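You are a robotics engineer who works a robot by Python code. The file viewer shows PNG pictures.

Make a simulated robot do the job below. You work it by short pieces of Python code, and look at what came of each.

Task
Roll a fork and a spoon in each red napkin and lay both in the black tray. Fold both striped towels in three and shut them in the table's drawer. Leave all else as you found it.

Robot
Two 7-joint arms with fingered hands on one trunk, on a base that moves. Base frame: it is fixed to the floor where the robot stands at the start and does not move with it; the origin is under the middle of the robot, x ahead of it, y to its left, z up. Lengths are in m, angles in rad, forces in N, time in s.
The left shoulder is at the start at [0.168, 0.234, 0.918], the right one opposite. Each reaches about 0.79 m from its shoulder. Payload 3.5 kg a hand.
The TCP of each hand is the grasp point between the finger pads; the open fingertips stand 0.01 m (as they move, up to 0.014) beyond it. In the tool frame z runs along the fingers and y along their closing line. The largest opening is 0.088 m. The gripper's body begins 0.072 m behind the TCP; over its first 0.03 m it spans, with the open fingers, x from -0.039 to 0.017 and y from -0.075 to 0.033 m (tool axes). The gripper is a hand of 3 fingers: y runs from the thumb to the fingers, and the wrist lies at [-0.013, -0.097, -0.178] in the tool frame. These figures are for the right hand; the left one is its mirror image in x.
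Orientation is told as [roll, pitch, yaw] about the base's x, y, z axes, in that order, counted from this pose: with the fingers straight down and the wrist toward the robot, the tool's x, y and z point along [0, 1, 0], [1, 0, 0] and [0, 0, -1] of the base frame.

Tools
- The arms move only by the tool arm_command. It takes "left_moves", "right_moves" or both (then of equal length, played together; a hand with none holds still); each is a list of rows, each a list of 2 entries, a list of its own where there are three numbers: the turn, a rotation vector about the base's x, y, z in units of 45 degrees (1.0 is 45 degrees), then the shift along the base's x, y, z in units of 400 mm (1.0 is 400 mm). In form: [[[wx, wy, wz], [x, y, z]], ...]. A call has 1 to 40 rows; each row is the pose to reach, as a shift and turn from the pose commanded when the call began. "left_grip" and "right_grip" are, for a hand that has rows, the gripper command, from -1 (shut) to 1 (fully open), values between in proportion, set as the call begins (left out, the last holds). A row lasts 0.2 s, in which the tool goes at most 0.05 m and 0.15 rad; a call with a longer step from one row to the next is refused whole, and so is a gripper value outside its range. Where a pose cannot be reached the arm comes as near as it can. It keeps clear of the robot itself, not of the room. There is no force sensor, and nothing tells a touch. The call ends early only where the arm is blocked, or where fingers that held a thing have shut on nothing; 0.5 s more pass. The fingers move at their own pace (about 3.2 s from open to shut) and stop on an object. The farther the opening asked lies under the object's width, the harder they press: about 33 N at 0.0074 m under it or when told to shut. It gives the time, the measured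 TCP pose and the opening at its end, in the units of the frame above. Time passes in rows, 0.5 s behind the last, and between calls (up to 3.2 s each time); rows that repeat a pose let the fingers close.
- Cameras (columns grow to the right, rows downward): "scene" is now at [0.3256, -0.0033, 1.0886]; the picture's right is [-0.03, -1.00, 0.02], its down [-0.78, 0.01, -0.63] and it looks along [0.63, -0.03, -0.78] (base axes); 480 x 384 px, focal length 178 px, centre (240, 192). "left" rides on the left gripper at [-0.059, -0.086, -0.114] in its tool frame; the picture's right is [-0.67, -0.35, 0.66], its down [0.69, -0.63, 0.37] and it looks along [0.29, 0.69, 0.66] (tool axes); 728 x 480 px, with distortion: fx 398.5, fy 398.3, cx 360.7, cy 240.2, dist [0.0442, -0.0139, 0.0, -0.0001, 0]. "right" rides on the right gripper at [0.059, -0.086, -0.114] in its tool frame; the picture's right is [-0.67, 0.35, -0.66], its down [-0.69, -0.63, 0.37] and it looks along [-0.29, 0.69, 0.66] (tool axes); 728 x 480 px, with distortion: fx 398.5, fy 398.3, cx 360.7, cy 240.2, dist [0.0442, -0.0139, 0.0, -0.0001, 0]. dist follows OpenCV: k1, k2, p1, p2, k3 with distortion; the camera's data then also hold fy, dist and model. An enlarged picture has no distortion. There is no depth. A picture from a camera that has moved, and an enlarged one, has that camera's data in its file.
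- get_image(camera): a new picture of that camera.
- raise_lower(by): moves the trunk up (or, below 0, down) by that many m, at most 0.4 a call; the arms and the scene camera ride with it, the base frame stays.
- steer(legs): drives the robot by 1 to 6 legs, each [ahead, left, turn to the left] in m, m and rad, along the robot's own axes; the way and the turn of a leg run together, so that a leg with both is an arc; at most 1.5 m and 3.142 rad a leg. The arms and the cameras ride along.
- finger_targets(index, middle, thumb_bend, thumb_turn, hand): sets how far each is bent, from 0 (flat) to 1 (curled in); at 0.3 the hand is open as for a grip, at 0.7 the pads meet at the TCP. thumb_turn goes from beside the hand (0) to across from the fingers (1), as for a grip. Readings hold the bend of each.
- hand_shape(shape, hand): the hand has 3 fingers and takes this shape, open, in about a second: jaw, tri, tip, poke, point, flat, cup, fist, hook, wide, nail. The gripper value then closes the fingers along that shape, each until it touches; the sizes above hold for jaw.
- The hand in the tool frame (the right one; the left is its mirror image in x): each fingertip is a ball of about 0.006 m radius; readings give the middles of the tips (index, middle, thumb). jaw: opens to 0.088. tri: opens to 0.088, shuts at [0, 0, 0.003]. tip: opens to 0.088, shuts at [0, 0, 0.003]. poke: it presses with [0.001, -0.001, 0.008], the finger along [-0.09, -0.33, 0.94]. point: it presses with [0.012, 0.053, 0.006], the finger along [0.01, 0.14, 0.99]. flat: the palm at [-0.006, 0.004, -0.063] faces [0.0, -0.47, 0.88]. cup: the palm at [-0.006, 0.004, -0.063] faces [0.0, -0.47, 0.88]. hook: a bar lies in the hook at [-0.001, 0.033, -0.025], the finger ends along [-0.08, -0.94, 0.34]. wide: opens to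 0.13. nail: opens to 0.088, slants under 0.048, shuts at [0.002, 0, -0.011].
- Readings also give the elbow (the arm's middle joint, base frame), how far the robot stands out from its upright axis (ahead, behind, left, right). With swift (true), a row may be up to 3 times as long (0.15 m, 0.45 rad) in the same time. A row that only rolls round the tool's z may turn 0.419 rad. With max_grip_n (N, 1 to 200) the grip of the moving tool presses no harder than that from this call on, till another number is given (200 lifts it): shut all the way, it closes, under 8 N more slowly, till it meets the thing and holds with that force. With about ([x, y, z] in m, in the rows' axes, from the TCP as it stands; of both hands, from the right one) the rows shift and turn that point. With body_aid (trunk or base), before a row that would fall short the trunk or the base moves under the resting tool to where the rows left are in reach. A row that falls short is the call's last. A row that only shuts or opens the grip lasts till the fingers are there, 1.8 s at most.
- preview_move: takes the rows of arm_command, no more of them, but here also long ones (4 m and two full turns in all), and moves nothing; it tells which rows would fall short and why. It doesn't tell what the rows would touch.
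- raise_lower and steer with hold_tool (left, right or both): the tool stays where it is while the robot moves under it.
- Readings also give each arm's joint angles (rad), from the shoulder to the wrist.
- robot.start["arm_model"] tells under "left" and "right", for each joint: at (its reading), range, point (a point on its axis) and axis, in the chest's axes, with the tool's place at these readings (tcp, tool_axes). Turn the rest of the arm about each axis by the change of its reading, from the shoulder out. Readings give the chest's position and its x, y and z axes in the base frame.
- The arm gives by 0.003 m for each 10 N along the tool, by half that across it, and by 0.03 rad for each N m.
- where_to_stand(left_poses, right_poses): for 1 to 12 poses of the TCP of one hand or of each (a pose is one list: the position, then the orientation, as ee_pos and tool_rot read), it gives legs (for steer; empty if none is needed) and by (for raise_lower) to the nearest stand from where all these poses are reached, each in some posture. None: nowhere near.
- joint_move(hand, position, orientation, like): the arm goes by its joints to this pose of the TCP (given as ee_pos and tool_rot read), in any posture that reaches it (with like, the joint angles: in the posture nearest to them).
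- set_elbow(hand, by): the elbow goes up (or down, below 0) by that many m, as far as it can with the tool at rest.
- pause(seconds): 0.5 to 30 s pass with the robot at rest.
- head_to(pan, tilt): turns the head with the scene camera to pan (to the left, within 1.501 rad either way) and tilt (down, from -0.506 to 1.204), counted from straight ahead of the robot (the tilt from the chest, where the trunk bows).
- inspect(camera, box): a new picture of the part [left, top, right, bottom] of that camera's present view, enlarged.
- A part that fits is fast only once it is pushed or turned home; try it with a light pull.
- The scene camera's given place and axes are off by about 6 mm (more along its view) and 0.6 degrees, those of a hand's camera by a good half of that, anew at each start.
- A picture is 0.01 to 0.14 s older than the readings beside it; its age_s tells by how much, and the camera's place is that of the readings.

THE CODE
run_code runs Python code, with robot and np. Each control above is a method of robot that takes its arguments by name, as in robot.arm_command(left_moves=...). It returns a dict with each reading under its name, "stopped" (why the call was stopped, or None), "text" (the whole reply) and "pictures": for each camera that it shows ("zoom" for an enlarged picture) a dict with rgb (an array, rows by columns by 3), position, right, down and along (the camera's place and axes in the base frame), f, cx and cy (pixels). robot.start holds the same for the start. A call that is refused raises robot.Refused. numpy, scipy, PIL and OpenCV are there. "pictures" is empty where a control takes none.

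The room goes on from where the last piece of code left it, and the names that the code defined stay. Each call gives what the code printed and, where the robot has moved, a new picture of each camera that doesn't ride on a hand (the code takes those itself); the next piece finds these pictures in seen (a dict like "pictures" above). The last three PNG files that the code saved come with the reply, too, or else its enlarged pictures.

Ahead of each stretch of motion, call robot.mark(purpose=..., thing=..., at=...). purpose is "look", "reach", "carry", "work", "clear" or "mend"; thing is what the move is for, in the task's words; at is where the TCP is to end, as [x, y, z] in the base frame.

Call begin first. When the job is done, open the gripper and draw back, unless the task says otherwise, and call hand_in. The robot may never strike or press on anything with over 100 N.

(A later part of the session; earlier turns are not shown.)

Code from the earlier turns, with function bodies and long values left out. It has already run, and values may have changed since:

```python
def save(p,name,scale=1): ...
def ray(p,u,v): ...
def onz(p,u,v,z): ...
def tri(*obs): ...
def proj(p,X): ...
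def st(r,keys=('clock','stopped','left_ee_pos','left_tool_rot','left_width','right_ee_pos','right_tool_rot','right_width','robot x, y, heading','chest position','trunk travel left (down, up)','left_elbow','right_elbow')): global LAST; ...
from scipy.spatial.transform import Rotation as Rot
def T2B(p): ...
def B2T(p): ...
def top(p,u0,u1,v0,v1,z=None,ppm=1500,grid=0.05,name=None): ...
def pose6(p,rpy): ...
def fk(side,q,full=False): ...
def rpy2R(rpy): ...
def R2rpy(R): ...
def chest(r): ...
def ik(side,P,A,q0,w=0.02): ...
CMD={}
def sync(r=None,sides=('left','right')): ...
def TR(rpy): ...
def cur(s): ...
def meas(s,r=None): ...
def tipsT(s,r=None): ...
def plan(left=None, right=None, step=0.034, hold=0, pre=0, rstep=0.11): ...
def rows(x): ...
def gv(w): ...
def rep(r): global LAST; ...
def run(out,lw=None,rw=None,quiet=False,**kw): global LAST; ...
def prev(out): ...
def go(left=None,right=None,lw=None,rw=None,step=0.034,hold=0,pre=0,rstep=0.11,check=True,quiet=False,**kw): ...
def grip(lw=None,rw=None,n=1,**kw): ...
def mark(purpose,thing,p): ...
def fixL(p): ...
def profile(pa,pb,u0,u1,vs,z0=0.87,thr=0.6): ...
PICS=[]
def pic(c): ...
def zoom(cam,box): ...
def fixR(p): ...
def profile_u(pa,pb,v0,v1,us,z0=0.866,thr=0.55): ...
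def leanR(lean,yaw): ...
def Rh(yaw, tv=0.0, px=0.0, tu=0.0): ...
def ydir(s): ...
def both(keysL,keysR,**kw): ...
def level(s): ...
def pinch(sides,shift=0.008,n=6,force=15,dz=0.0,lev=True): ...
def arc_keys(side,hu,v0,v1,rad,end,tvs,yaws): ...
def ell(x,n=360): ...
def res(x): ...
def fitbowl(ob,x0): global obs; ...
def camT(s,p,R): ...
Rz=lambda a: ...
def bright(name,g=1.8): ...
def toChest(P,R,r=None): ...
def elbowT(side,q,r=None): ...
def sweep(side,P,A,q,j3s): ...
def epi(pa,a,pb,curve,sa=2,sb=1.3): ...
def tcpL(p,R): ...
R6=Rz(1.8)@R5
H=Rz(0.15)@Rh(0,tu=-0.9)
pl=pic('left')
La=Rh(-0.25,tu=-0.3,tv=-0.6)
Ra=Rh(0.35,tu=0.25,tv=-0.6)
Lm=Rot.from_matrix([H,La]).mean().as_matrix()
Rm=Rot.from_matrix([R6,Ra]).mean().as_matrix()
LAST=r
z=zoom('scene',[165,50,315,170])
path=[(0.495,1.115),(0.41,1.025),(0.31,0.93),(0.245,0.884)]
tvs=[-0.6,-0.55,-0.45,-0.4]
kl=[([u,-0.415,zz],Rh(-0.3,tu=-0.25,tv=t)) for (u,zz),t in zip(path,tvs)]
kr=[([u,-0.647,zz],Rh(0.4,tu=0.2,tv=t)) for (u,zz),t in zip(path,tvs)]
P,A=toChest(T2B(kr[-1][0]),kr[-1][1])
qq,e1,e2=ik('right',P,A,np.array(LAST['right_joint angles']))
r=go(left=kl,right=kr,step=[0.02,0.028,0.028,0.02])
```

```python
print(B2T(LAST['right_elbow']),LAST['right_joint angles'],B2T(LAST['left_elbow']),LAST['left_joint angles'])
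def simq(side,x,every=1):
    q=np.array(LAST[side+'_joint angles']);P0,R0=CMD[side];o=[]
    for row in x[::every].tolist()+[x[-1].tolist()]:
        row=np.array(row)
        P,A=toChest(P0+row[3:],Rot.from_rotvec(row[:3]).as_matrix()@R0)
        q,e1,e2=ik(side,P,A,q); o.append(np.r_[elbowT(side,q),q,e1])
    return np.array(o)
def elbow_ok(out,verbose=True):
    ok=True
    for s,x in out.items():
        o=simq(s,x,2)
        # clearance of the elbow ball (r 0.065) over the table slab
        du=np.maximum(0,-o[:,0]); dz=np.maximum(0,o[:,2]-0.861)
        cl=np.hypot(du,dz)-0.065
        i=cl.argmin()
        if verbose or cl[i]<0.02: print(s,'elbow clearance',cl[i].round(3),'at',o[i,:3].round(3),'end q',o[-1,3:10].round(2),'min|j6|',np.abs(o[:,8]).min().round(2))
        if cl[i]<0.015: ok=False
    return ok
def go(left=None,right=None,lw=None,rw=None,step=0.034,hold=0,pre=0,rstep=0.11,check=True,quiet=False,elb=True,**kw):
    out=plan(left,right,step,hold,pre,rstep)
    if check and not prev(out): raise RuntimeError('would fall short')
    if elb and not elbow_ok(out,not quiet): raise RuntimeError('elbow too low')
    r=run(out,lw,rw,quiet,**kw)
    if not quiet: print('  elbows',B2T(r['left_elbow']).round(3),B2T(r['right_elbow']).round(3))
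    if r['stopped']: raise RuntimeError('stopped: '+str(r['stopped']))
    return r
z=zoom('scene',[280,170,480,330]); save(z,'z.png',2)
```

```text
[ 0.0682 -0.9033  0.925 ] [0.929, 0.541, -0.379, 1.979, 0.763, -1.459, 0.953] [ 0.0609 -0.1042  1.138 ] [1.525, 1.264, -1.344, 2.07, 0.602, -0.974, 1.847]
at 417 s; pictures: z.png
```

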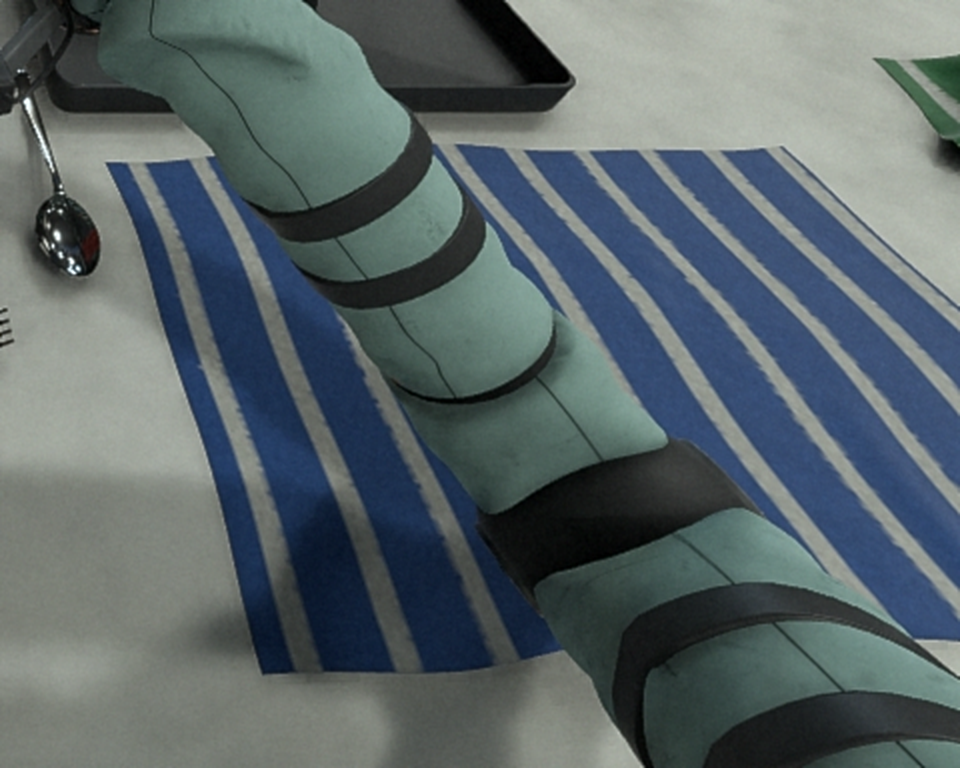

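```python
mark('mend','red napkin',[0.245,-0.647,0.884])
r=robot.set_elbow(hand='right',by=0.13); LAST=r; print(B2T(r['right_elbow']),r['right_joint angles'],r['stopped'])
path=[(0.31,0.93),(0.245,0.884)]
tvs=[-0.4,-0.3]
kl=[([u,-0.415,zz],Rh(-0.3,tu=-0.25,tv=t)) for (u,zz),t in zip(path,tvs)]
kr=[([u,-0.647,zz],Rh(0.4,tu=0.2,tv=t)) for (u,zz),t in zip(path,tvs)]
r=go(left=kl,right=kr,step=[0.025,0.02])
r=robot.head_to(pan=0,tilt=0.85); LAST=r
z=zoom('scene',[150,80,330,224]); save(z,'z.png',2)
top(z,0.15,0.6,-0.78,-0.33,z=0.862,ppm=1700,name='t.png')
```

```text
[ 0.0869 -0.9769  1.057 ] [1.272, 0.979, -0.939, 1.997, 0.74, -1.183, 1.45] None
8 rows: every row is in reach
left elbow clearance 0.177 at [ 0.031 -0.078  1.103] end q [ 1.29  1.33 -1.42  2.38  0.5  -1.1   2.01] min|j6| 0.97
right elbow clearance 0.082 at [ 0.045 -1.003  1.008] end q [ 1.02  1.02 -1.02  2.32  0.7  -1.35  1.64] min|j6| 1.19
t 421.7 stopped None 
  left: [ 0.2465 -0.4159  0.8849] [-0.157 -0.356 -0.239] w=0.0 err=[ 1.6066 -0.7471  0.9   ] 
  right: [ 0.2461 -0.6476  0.8833] [ 0.077 -0.351  0.356] w=0.0 err=[ 1.1854 -0.4795 -0.7   ]
  NOTE ["left joints allow a turn about the tool's z of: [5.411, -0.873]", "right joints allow a turn about the tool's z of: [1.047, -0.873]"]
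  elbows [ 0.032 -0.078  1.104] [ 0.045 -1.005  1.009]
at 423 s; pictures: scene, z.png, t.png
```

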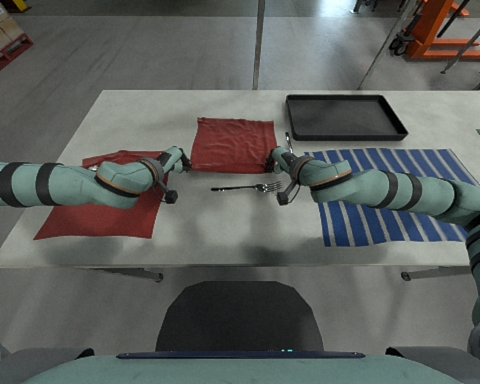

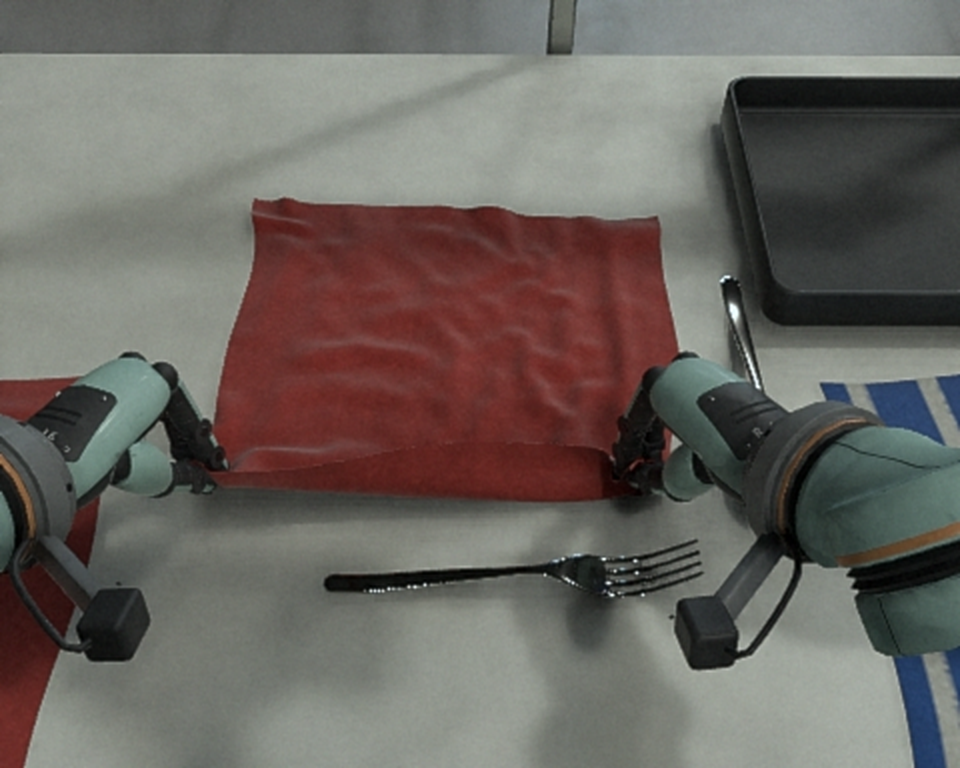

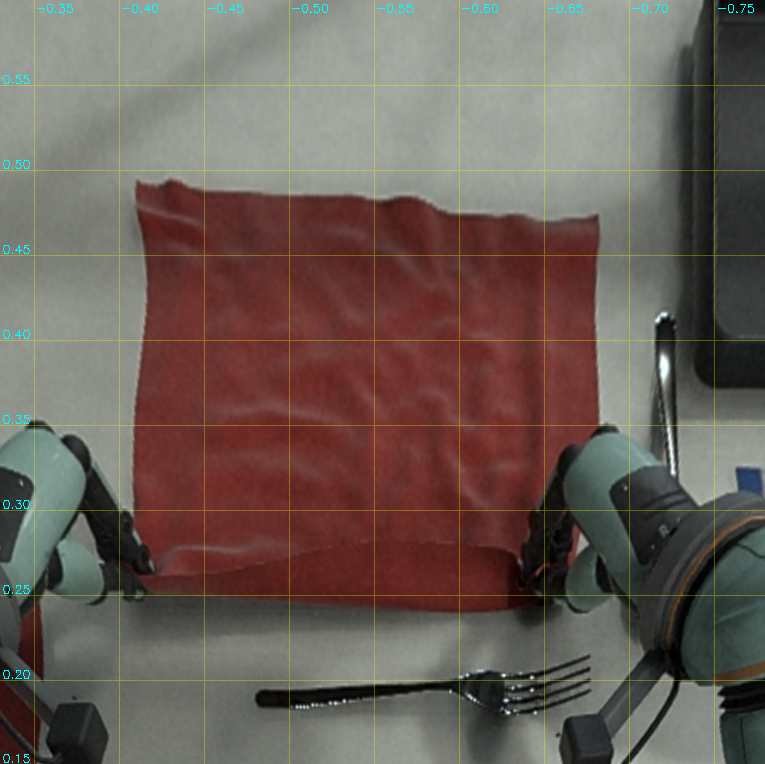

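```python
mark('clear','red napkin',[0.24,-0.65,0.91])
r=go(right=[([0.238,-0.652,0.879],Rh(0.4,tu=0.15,tv=0.1))],quiet=True)
r=grip(rw=0.03,quiet=True)
mark('reach','fork',[0.195,-0.60,0.925])
F=Rh(0.07)
r=go(right=[([0.238,-0.652,0.91],Rh(0.3,tu=0.1,tv=0.05)),([0.195,-0.60,0.925],F)],rw=0.036,step=[0.015,0.025])
z=zoom('scene',[170,100,310,212]); save(z,'z.png',2)
pr=pic('right'); save(pr,'r.png',1.3)
pl=pic('left'); save(pl,'l.png',1.3)
```

```text
4 rows: every row is in reach
5 rows: every row is in reach
right elbow clearance 0.139 at [ 0.073 -0.994  1.065] end q [ 1.65  0.81 -1.32  2.26  1.56 -1.95  2.37] min|j6| 1.37
t 427.6 stopped None 
  left: [ 0.2466 -0.4157  0.8844] [-0.157 -0.356 -0.239] w=0.0 err=[ 1.7066 -0.5471  0.4   ] 
  right: [ 0.197  -0.6009  0.9246] [ 0.007 -0.002  0.07 ] w=0.0355 err=[ 2.0482 -0.6317 -0.4   ]
  NOTE ["right joints allow a turn about the tool's z of: [0.524, -2.793]"]
  elbows [ 0.032 -0.078  1.104] [ 0.133 -0.907  1.117]
at 429 s; pictures: scene, z.png, r.png, l.png
```

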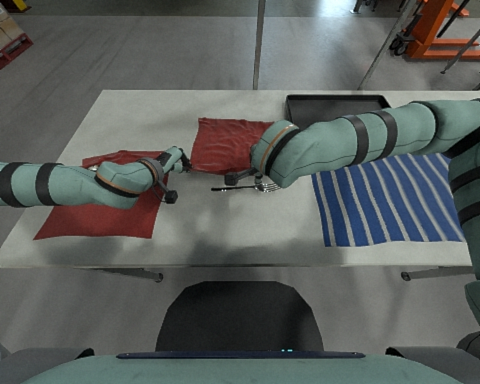

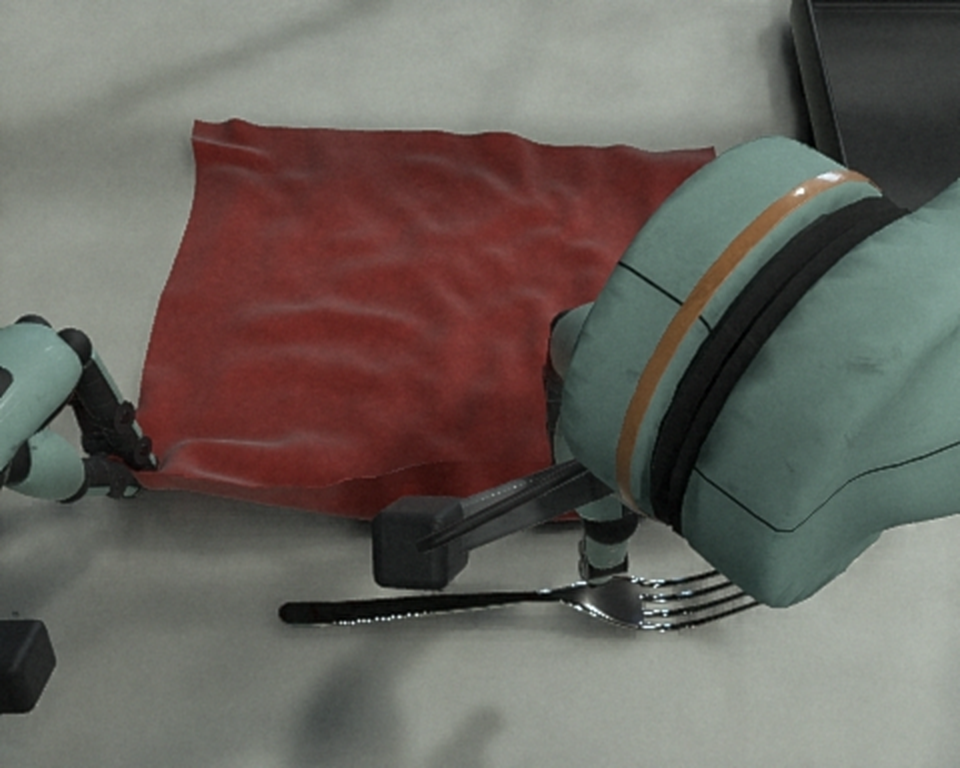

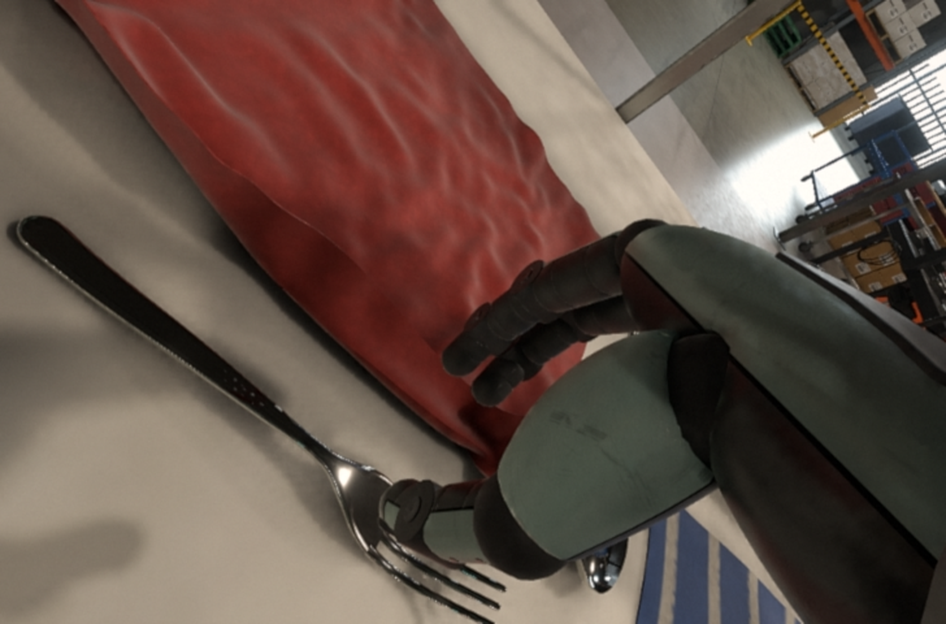

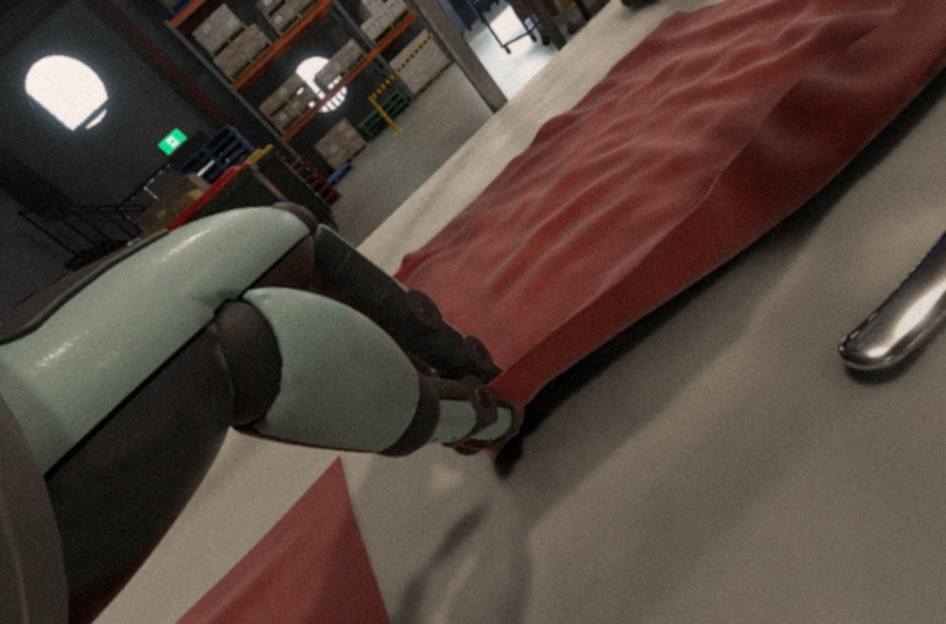

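```python
prf=fixR(pr);plf=fixL(pl)
t=tri((prf,22/1.3,222/1.3),(plf,845/1.3,358/1.3)); print('end',B2T(t[0]),t[1])
t=tri((prf,22/1.3,222/1.3),(z,281/2,613/2)); print('end',B2T(t[0]),t[1])
t=tri((prf,325/1.3,455/1.3),(z,553/2,595/2)); print('neck',B2T(t[0]),t[1])
for zz in (0.868,0.872,0.876): print(zz,B2T(onz(prf,325/1.3,455/1.3,zz)),B2T(onz(prf,500/1.3,606/1.3,zz)))
top(prf,0.12,0.32,-0.72,-0.44,z=0.871,ppm=3000,name='t.png',grid=0.02)
```

```text
end [ 0.1862 -0.4785  0.8671] [0.0029, 0.0029]
end [ 0.1786 -0.4841  0.8788] [0.0002, 0.0002]
neck [ 0.1887 -0.5899  0.8751] [0.0002, 0.0002]
0.868 [ 0.1923 -0.5919  0.868 ] [ 0.1963 -0.6864  0.868 ]
0.872 [ 0.1904 -0.5909  0.872 ] [ 0.1943 -0.6832  0.872 ]
0.876 [ 0.1884 -0.5898  0.876 ] [ 0.1923 -0.6799  0.876 ]
at 429 s; pictures: t.png
```

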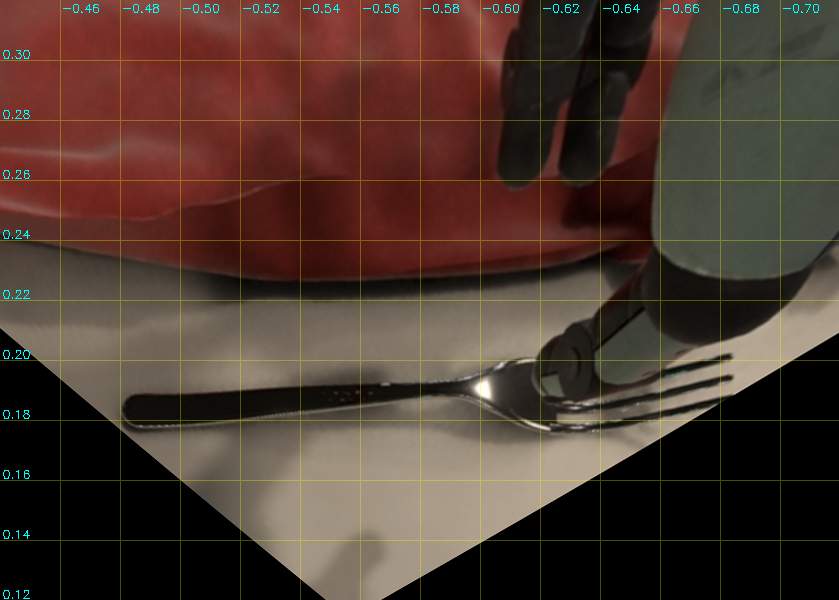

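```python
F=Rh(0.02)
mark('reach','fork',[0.189,-0.596,0.8705])
r=go(right=[([0.1885,-0.596,0.895],F),([0.1885,-0.596,0.8705],F)],step=[0.02,0.01],quiet=True)
print(tipsT('right'))
r=run({'right':np.zeros((7,6))},rw=0,max_grip_n=10)
print(r['right_fingertips'],r['right_bend'])
zr=zoom('right',[150,150,550,480]); save(zr,'r.png',1.3)
```

```text
4 rows: every row is in reach
[[ 0.2143 -0.5902  0.8672]
 [ 0.2139 -0.6054  0.8675]
 [ 0.1653 -0.5969  0.8686]]
t 433.8 stopped None 
  left: [ 0.2466 -0.4152  0.8844] [-0.157 -0.358 -0.237] w=0.0 err=[ 1.6066 -0.0471  0.4   ] 
  right: [ 0.1898 -0.5958  0.8697] [0.005 0.    0.023] w=0.0012 err=[ 1.2643  0.3405 -0.8   ]
  NOTE ["right joints allow a turn about the tool's z of: [0.349, -3.316]"]
[[0.0048, 0.0037, 0.0021], [-0.0092, 0.003, 0.0015], [-0.0019, -0.0025, -0.0001]] [0.71, 0.71, 0.72, 1.0]
at 434 s; pictures: scene, r.png
```

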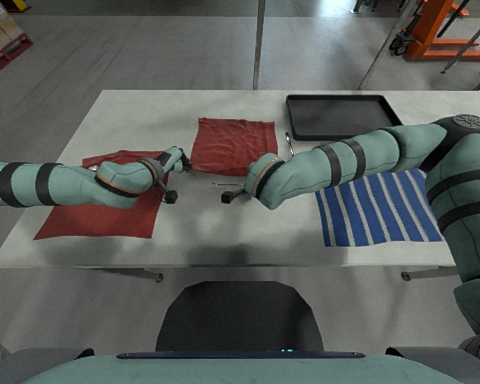

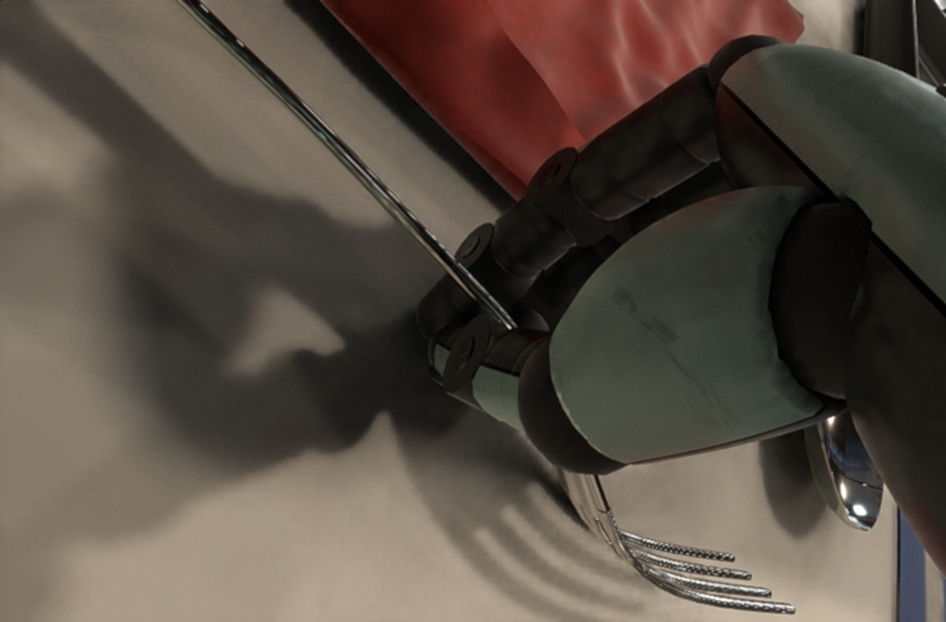

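```python
mark('carry','fork',[0.31,-0.577,0.88])
r=go(right=[([0.192,-0.596,0.895],F)],step=0.009,quiet=True)
print(r['right_fingertips'],r['right_width'])
pr=pic('right'); save(pr,'r.png',1.3)
pl=pic('left'); save(pl,'l.png',1.3)
```

```text
3 rows: every row is in reach
[[0.0045, 0.0046, 0.0027], [-0.0091, 0.0041, 0.0029], [-0.0009, -0.0041, 0.0017]] 0.0008
at 435 s; pictures: scene, r.png, l.png
```

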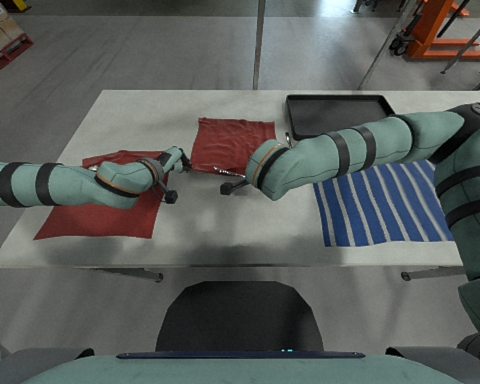

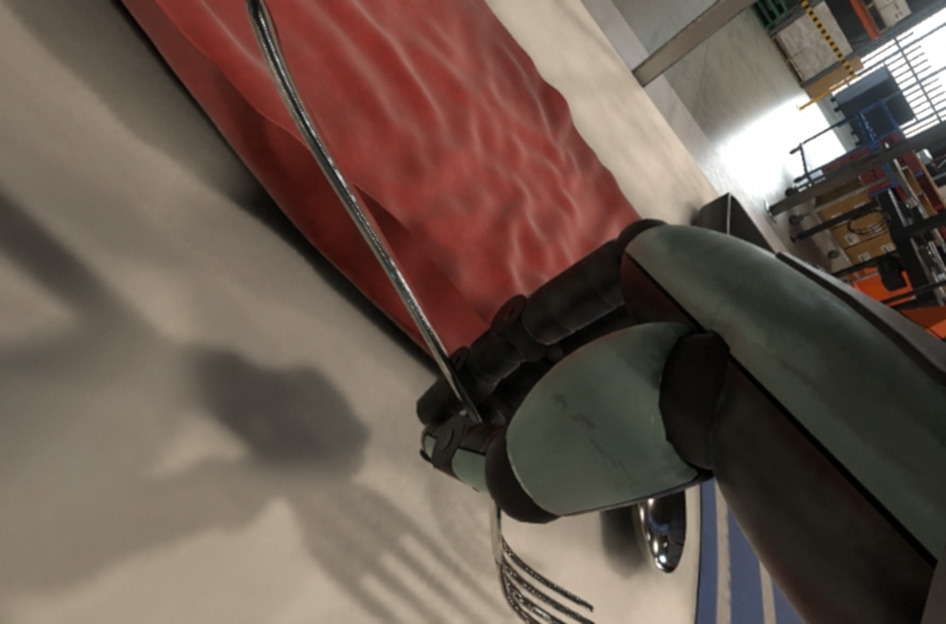

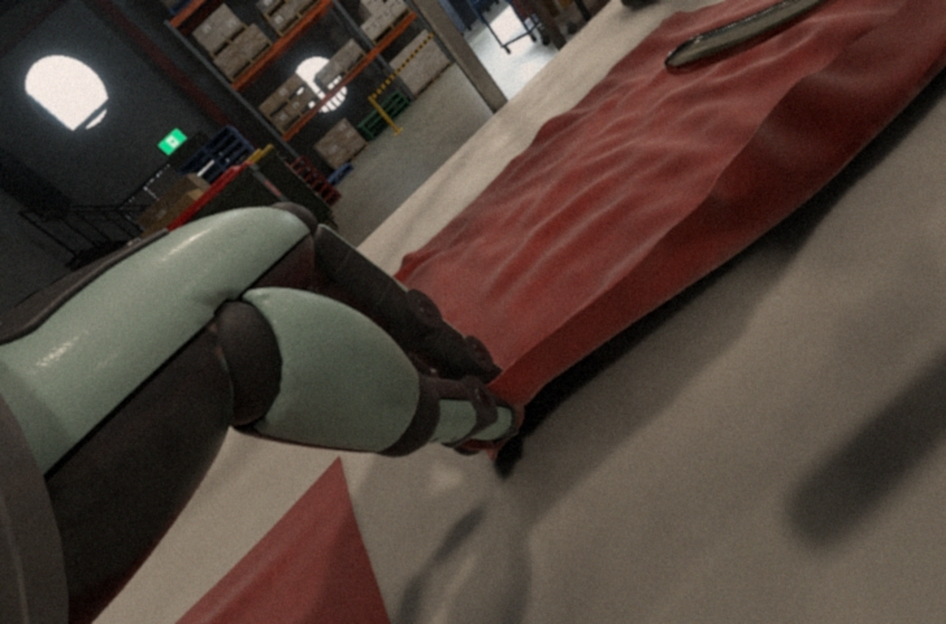

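```python
z=zoom('scene',[195,150,295,214]); save(z,'z.png',2)
zr=zoom('right',[300,330,520,480]); save(zr,'r.png',1.2)
prf=fixR(pr);plf=fixL(pl)
o,d=ray(plf,668/1.3,62/1.3)
for s_ in np.arange(0.08,0.2,0.01): X=o+s_*d; print(B2T(X).round(3),np.linalg.norm(B2T(X)-[0.192,-0.596,0.91]).round(3),(proj(z,X[None])[0]*2).round(),(proj(prf,X[None])[0]*1.3).round())
```

```text
[ 0.179 -0.469  0.945] 0.133 [ 54. 313.] [   6. -173.]
[ 0.187 -0.474  0.942] 0.126 [ 82. 294.] [  87. -119.]
[ 0.195 -0.48   0.939] 0.12 [109. 275.] [153. -74.]
[ 0.203 -0.485  0.937] 0.114 [135. 257.] [206. -38.]
[ 0.211 -0.491  0.934] 0.11 [160. 240.] [251.  -7.]
[ 0.218 -0.496  0.931] 0.105 [185. 223.] [289.  18.]
[ 0.226 -0.502  0.928] 0.102 [209. 206.] [321.  40.]
[ 0.234 -0.507  0.925] 0.099 [233. 190.] [349.  59.]
[ 0.242 -0.513  0.922] 0.098 [255. 175.] [373.  76.]
[ 0.25  -0.518  0.919] 0.097 [278. 159.] [395.  90.]
[ 0.257 -0.524  0.916] 0.098 [299. 145.] [414. 103.]
[ 0.265 -0.529  0.913] 0.099 [320. 130.] [431. 115.]
at 435 s; pictures: z.png, r.png
```

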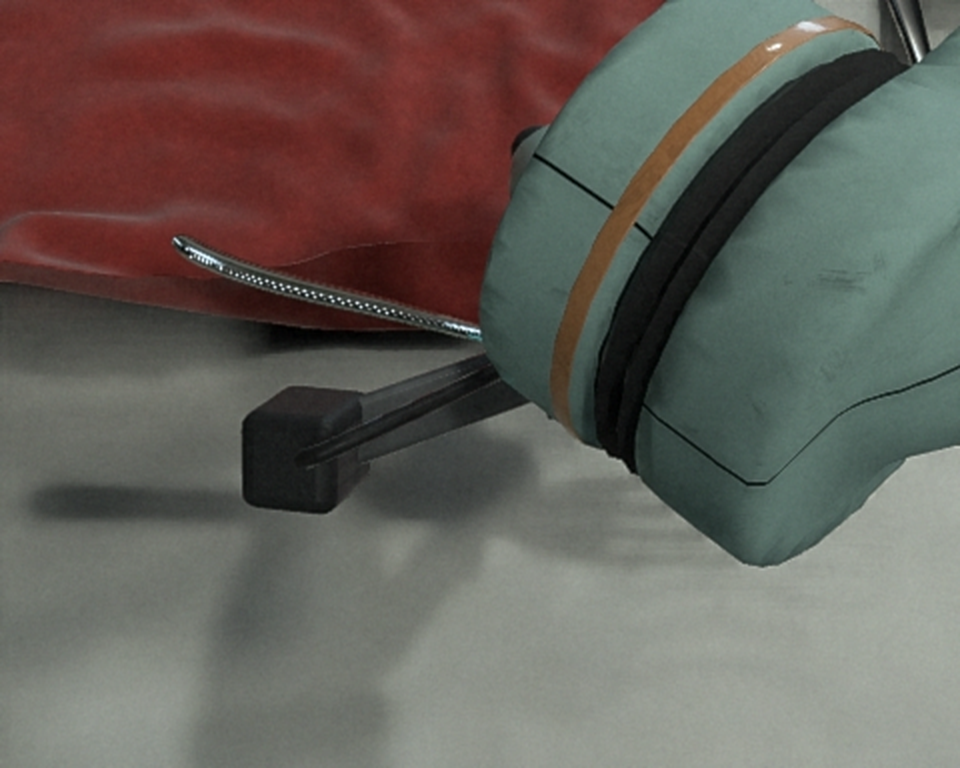

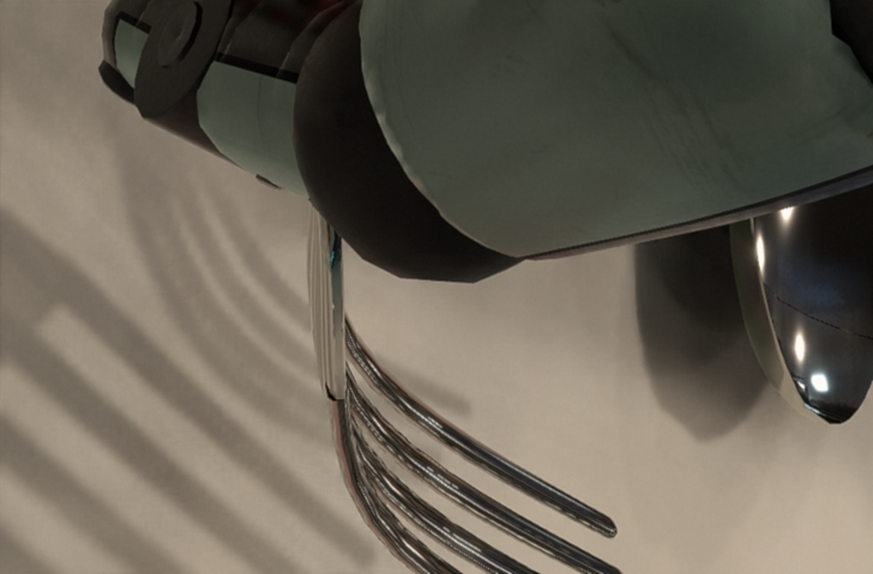

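```python
mark('carry','fork',[0.316,-0.565,0.883])
r=go(right=[([0.21,-0.594,0.915],Rh(0.02,tu=-0.12,tv=-0.1)),([0.29,-0.572,0.915],Rh(0.03,tu=-0.18,tv=-0.35)),([0.316,-0.565,0.883],Rh(0.04,tu=-0.12,tv=-0.45))],step=[0.012,0.018,0.012])
z=zoom('scene',[180,105,300,201]); save(z,'z.png',2)
pr=pic('right'); save(pr,'r.png',1.3)
```

```text
11 rows: every row is in reach
right elbow clearance 0.158 at [ 0.149 -0.843  1.084] end q [ 1.61  0.58 -1.56  1.89  0.93 -1.89  2.32] min|j6| 1.89
t 437.6 stopped None 
  left: [ 0.2465 -0.415   0.8844] [-0.159 -0.358 -0.237] w=0.0 err=[1.5066 0.1529 0.4   ] 
  right: [ 0.3171 -0.5648  0.8824] [-0.155 -0.443  0.107] w=0.0 err=[ 1.0636  0.3151 -0.6   ]
  NOTE ["right joints allow a turn about the tool's z of: [1.222, -1.396]"]
  elbows [ 0.032 -0.078  1.104] [ 0.148 -0.846  1.076]
at 438 s; pictures: scene, z.png, r.png
```

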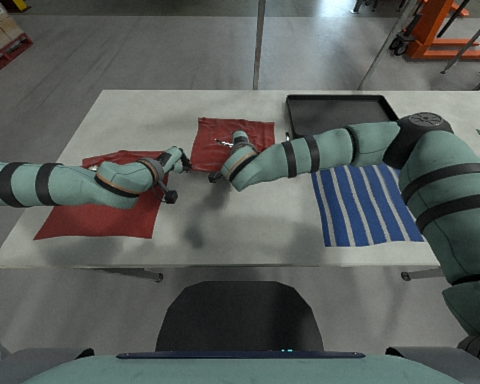

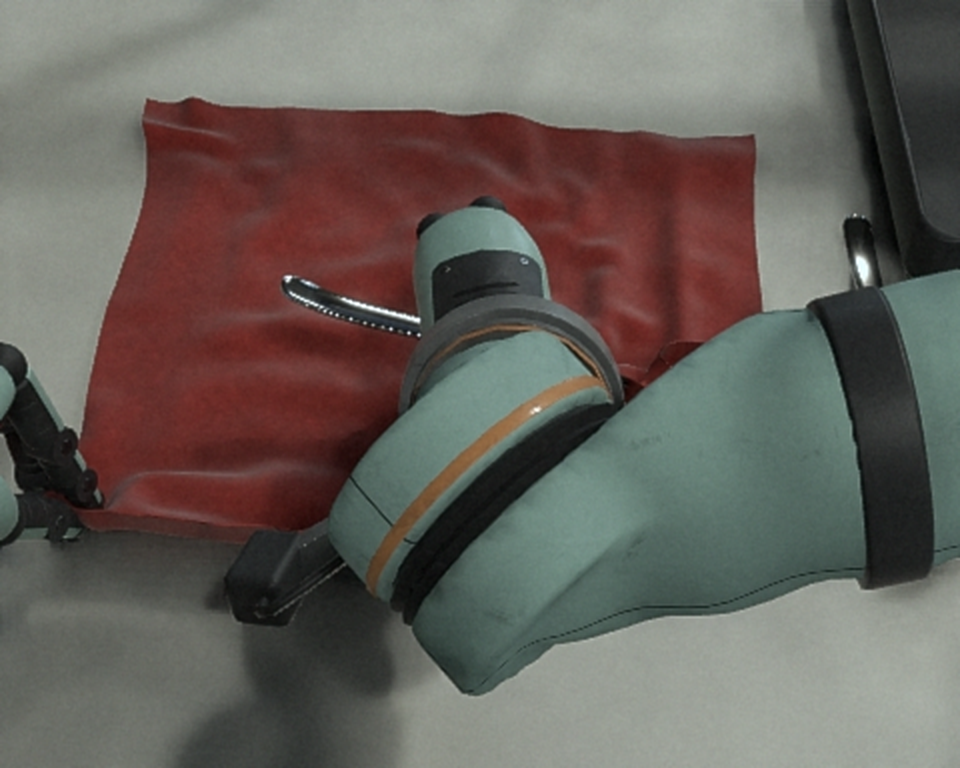

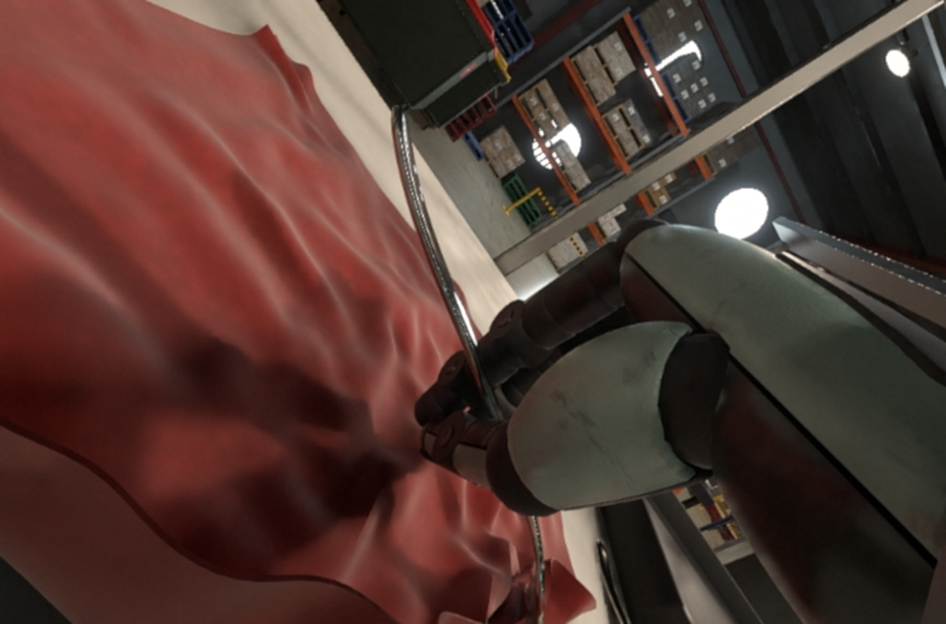

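```python
zr=zoom('right',[280,350,500,480]); save(zr,'r.png',1.3)
pl=pic('left'); save(pl,'l.png',1.3)
z=zoom('scene',[240,135,290,175]); save(z,'z.png',2)
```

```text
at 442 s; pictures: r.png, l.png, z.png
```

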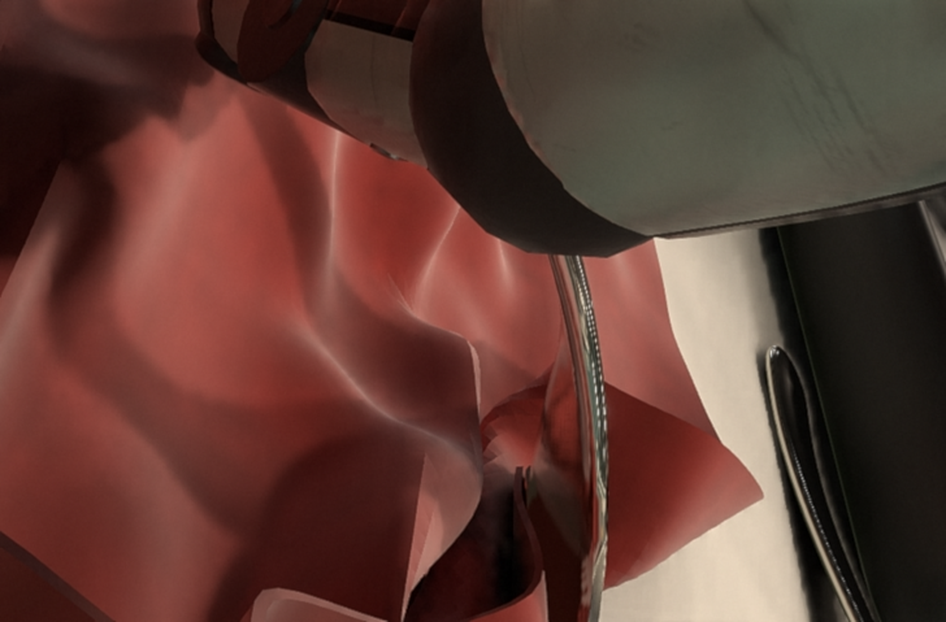

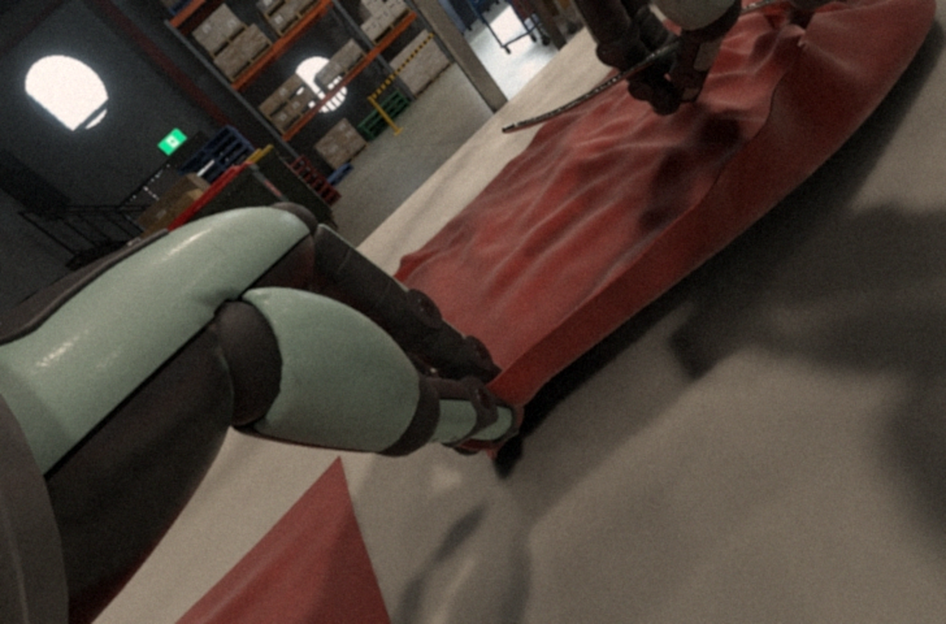

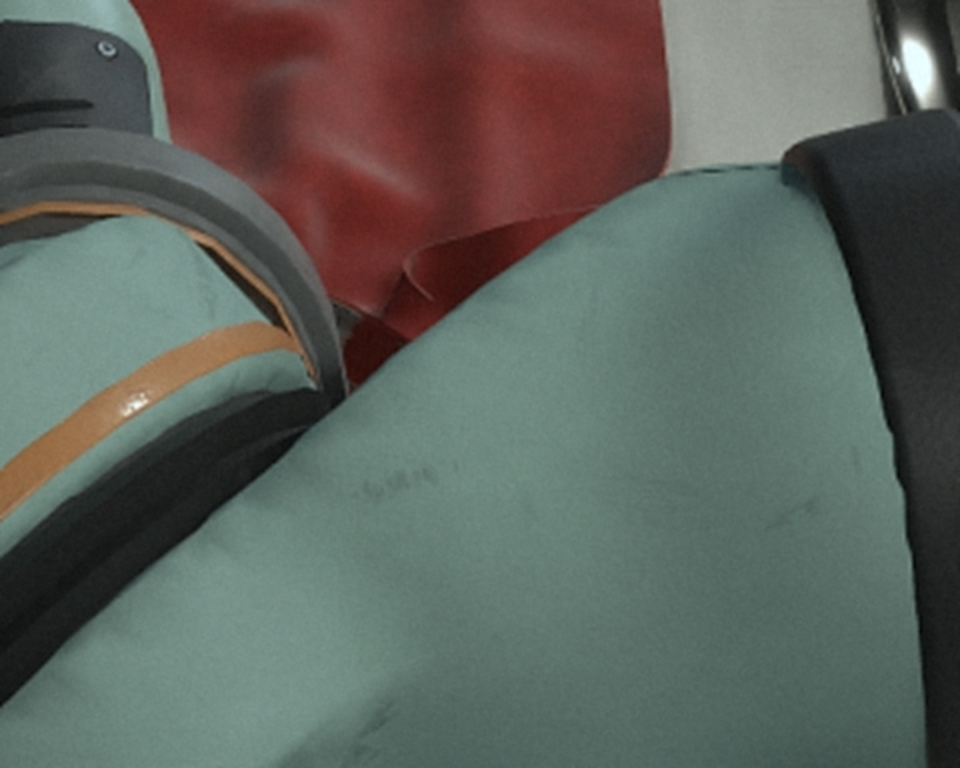

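```python
mark('clear','fork',[0.30,-0.70,0.95])
r=grip(rw=0.028,quiet=True)
r=go(right=[([0.31,-0.567,0.915],Rh(0.1,tu=-0.05,tv=-0.35)),([0.30,-0.70,0.955],Rh(1.2,tu=0.0,tv=-0.1))],rw=0.04,step=[0.016,0.03])
z=zoom('scene',[180,105,320,217]); save(z,'z.png',2)
pr=pic('right'); save(pr,'r.png',1.3)
```

```text
13 rows: every row is in reach
right elbow clearance 0.161 at [ 0.147 -0.853  1.087] end q [ 1.48  1.2  -1.15  1.81  2.04 -1.04 -0.07] min|j6| 0.93
t 446.7 stopped None 
  left: [ 0.2466 -0.4158  0.8844] [-0.157 -0.356 -0.239] w=0.0 err=[ 1.7066 -0.6471  0.4   ] 
  right: [ 0.3009 -0.7009  0.9546] [-0.087 -0.038  1.204] w=0.0382 err=[ 0.9671 -0.8407 -0.4   ]
  NOTE ["right joints allow a turn about the tool's z of: [2.793, -1.396]"]
  elbows [ 0.032 -0.078  1.104] [ 0.062 -1.007  1.153]
at 447 s; pictures: scene, z.png, r.png
```

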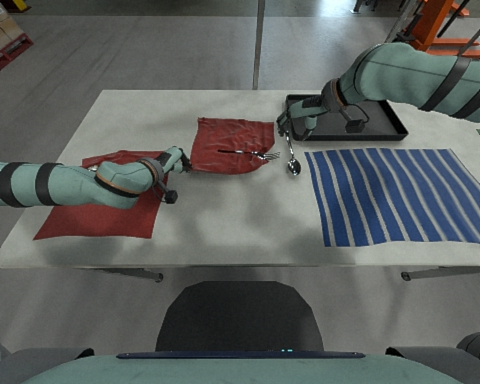

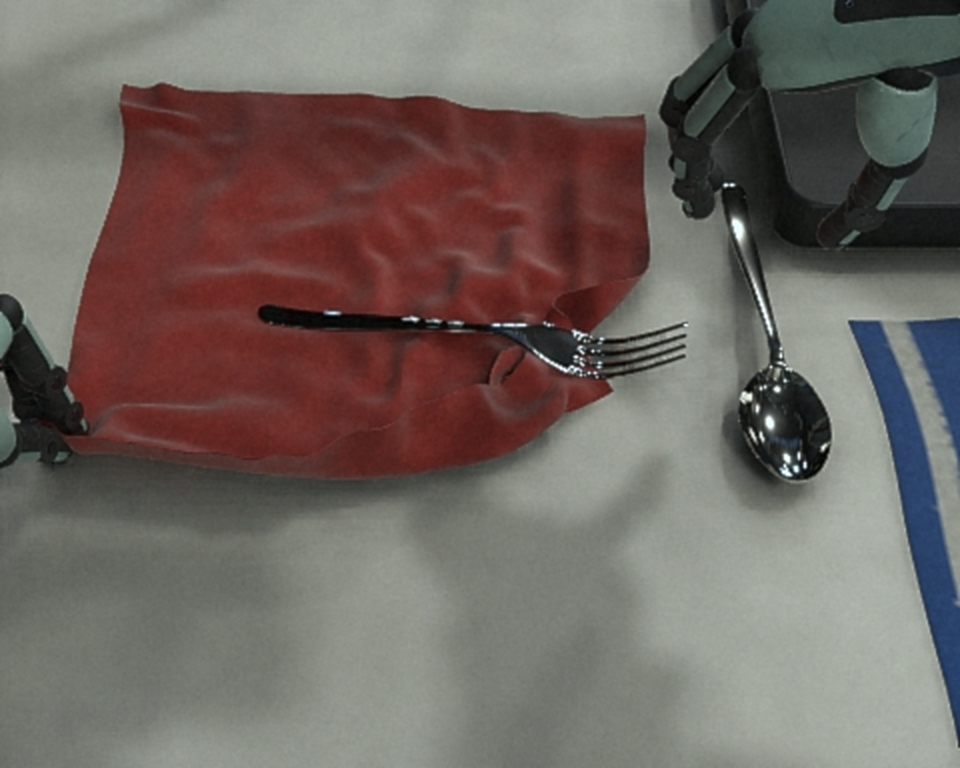

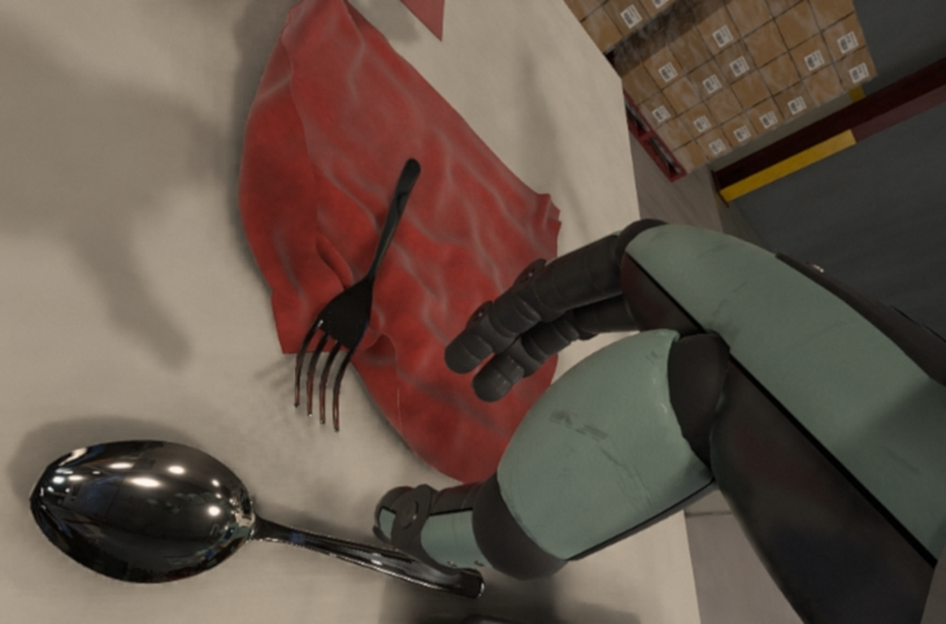

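```python
zr=zoom('right',[190,100,390,350]); save(zr,'r.png',1.5); bright('r.png',1.4)
z=zoom('scene',[235,135,295,183]); save(z,'z.png',2); bright('z.png',1.4)
```

```text
at 447 s; pictures: r.png, z.png
```

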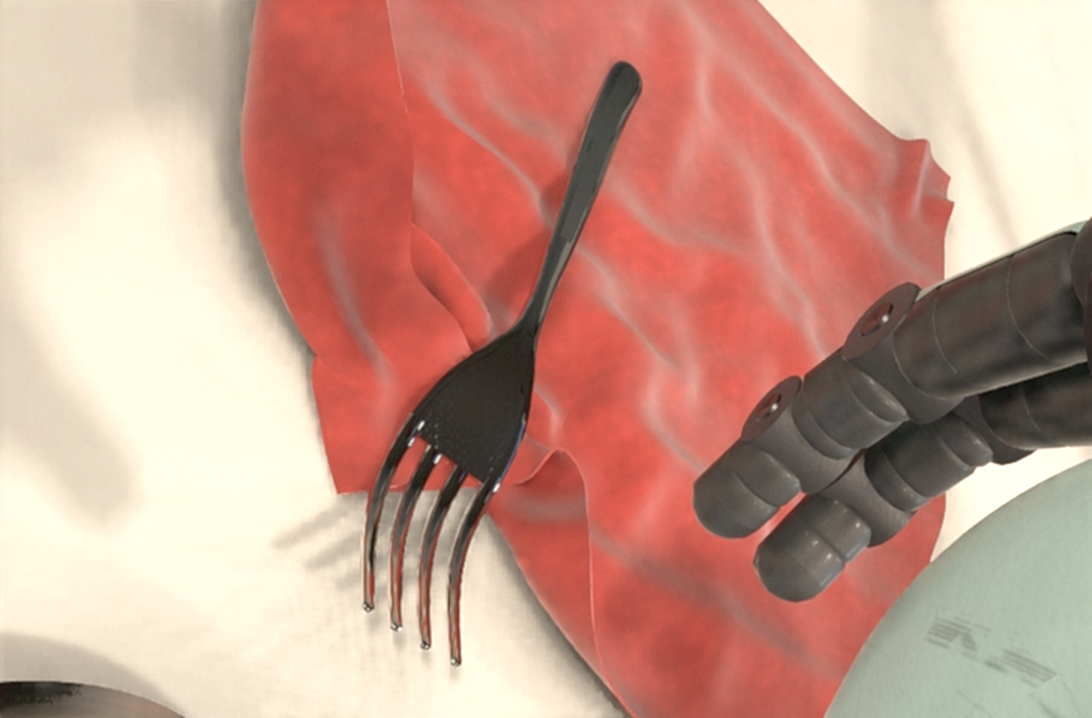

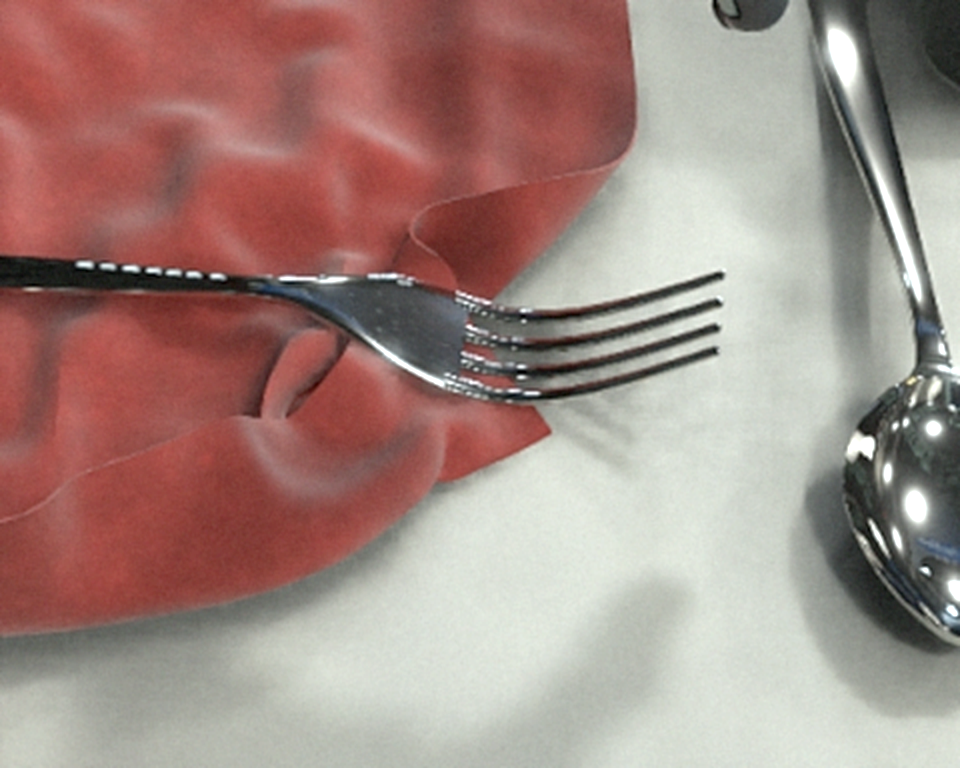

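```python
zrf=fixR(zr)
for n,a,b in [('tipnear',(718,351),(369,608)),('tipfar',(723,275),(456,662)),('rootnear',(448,386),(412,425)),('rootfar',(460,295),(497,485)),('neck',(265,286),(530,325)),('corner',(551,432),(338,493))]:
    t=tri((z,a[0]/2,a[1]/2),(zrf,b[0]/1.5,b[1]/1.5)); print(n,B2T(t[0]),t[1])
print('end',B2T(onz(zrf,625/1.5,63/1.5,0.873)))
prf=fixR(pr)
z2=[q for q in PICS if q[0]=='scenez'][-3][2]
x=fitbowl([(prf,np.array([(30,492),(60,458),(130,441),(200,455),(245,490),(235,548),(190,575),(130,581),(70,558)])/1.3),(z,np.array([(915,378),(868,408),(847,460),(855,530),(890,590),(950,640)])/2)],[0.26,-0.72,0.871,3.14,0,0,0.029,0.02])
print('spoon end',B2T(onz(prf,482/1.3,585/1.3,0.868)))
```

```text
tipnear [ 0.2911 -0.6809  0.8768] [0.0, 0.0]
tipfar [ 0.3109 -0.6842  0.8761] [0.0003, 0.0003]
rootnear [ 0.297  -0.6328  0.8604] [0.0, 0.0]
rootfar [ 0.32   -0.6367  0.8606] [0.0001, 0.0001]
neck [ 0.3155 -0.598   0.8677] [0.0004, 0.0004]
corner [ 0.2878 -0.6524  0.8571] [0.0004, 0.0004]
end [ 0.3225 -0.5036  0.873 ]
0.87 [ 0.2585 -0.725   0.8709  3.2463 -0.0168  0.2601  0.0315  0.0211]
spoon end [ 0.4136 -0.7271  0.868 ]
at 447 s; pictures: none, as the robot has not moved
```

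```python
G=Rh(1.1)
mark('mend','red napkin',[0.205,-0.668,0.869])
r=go(right=[([0.272,-0.655,0.915],G),([0.274,-0.642,0.885],G)],rw=0,max_grip_n=20,step=[0.015,0.012],hold=2,quiet=True)
print(r['right_fingertips'],tipsT('right'))
z=zoom('scene',[235,135,295,183]); save(z,'z.png',2); bright('z.png',1.4)
zr=zoom('right',[200,200,450,420]); save(zr,'r.png',1.2); bright('r.png',1.4)
```

```text
10 rows: every row is in reach
[[0.0058, 0.0043, 0.0044], [-0.0094, 0.0025, 0.0033], [0.0, -0.0028, 0.003]] [[ 0.2723 -0.636   0.8797]
 [ 0.285  -0.6445  0.8808]
 [ 0.2742 -0.6449  0.8811]]
at 449 s; pictures: scene, z.png, r.png
```

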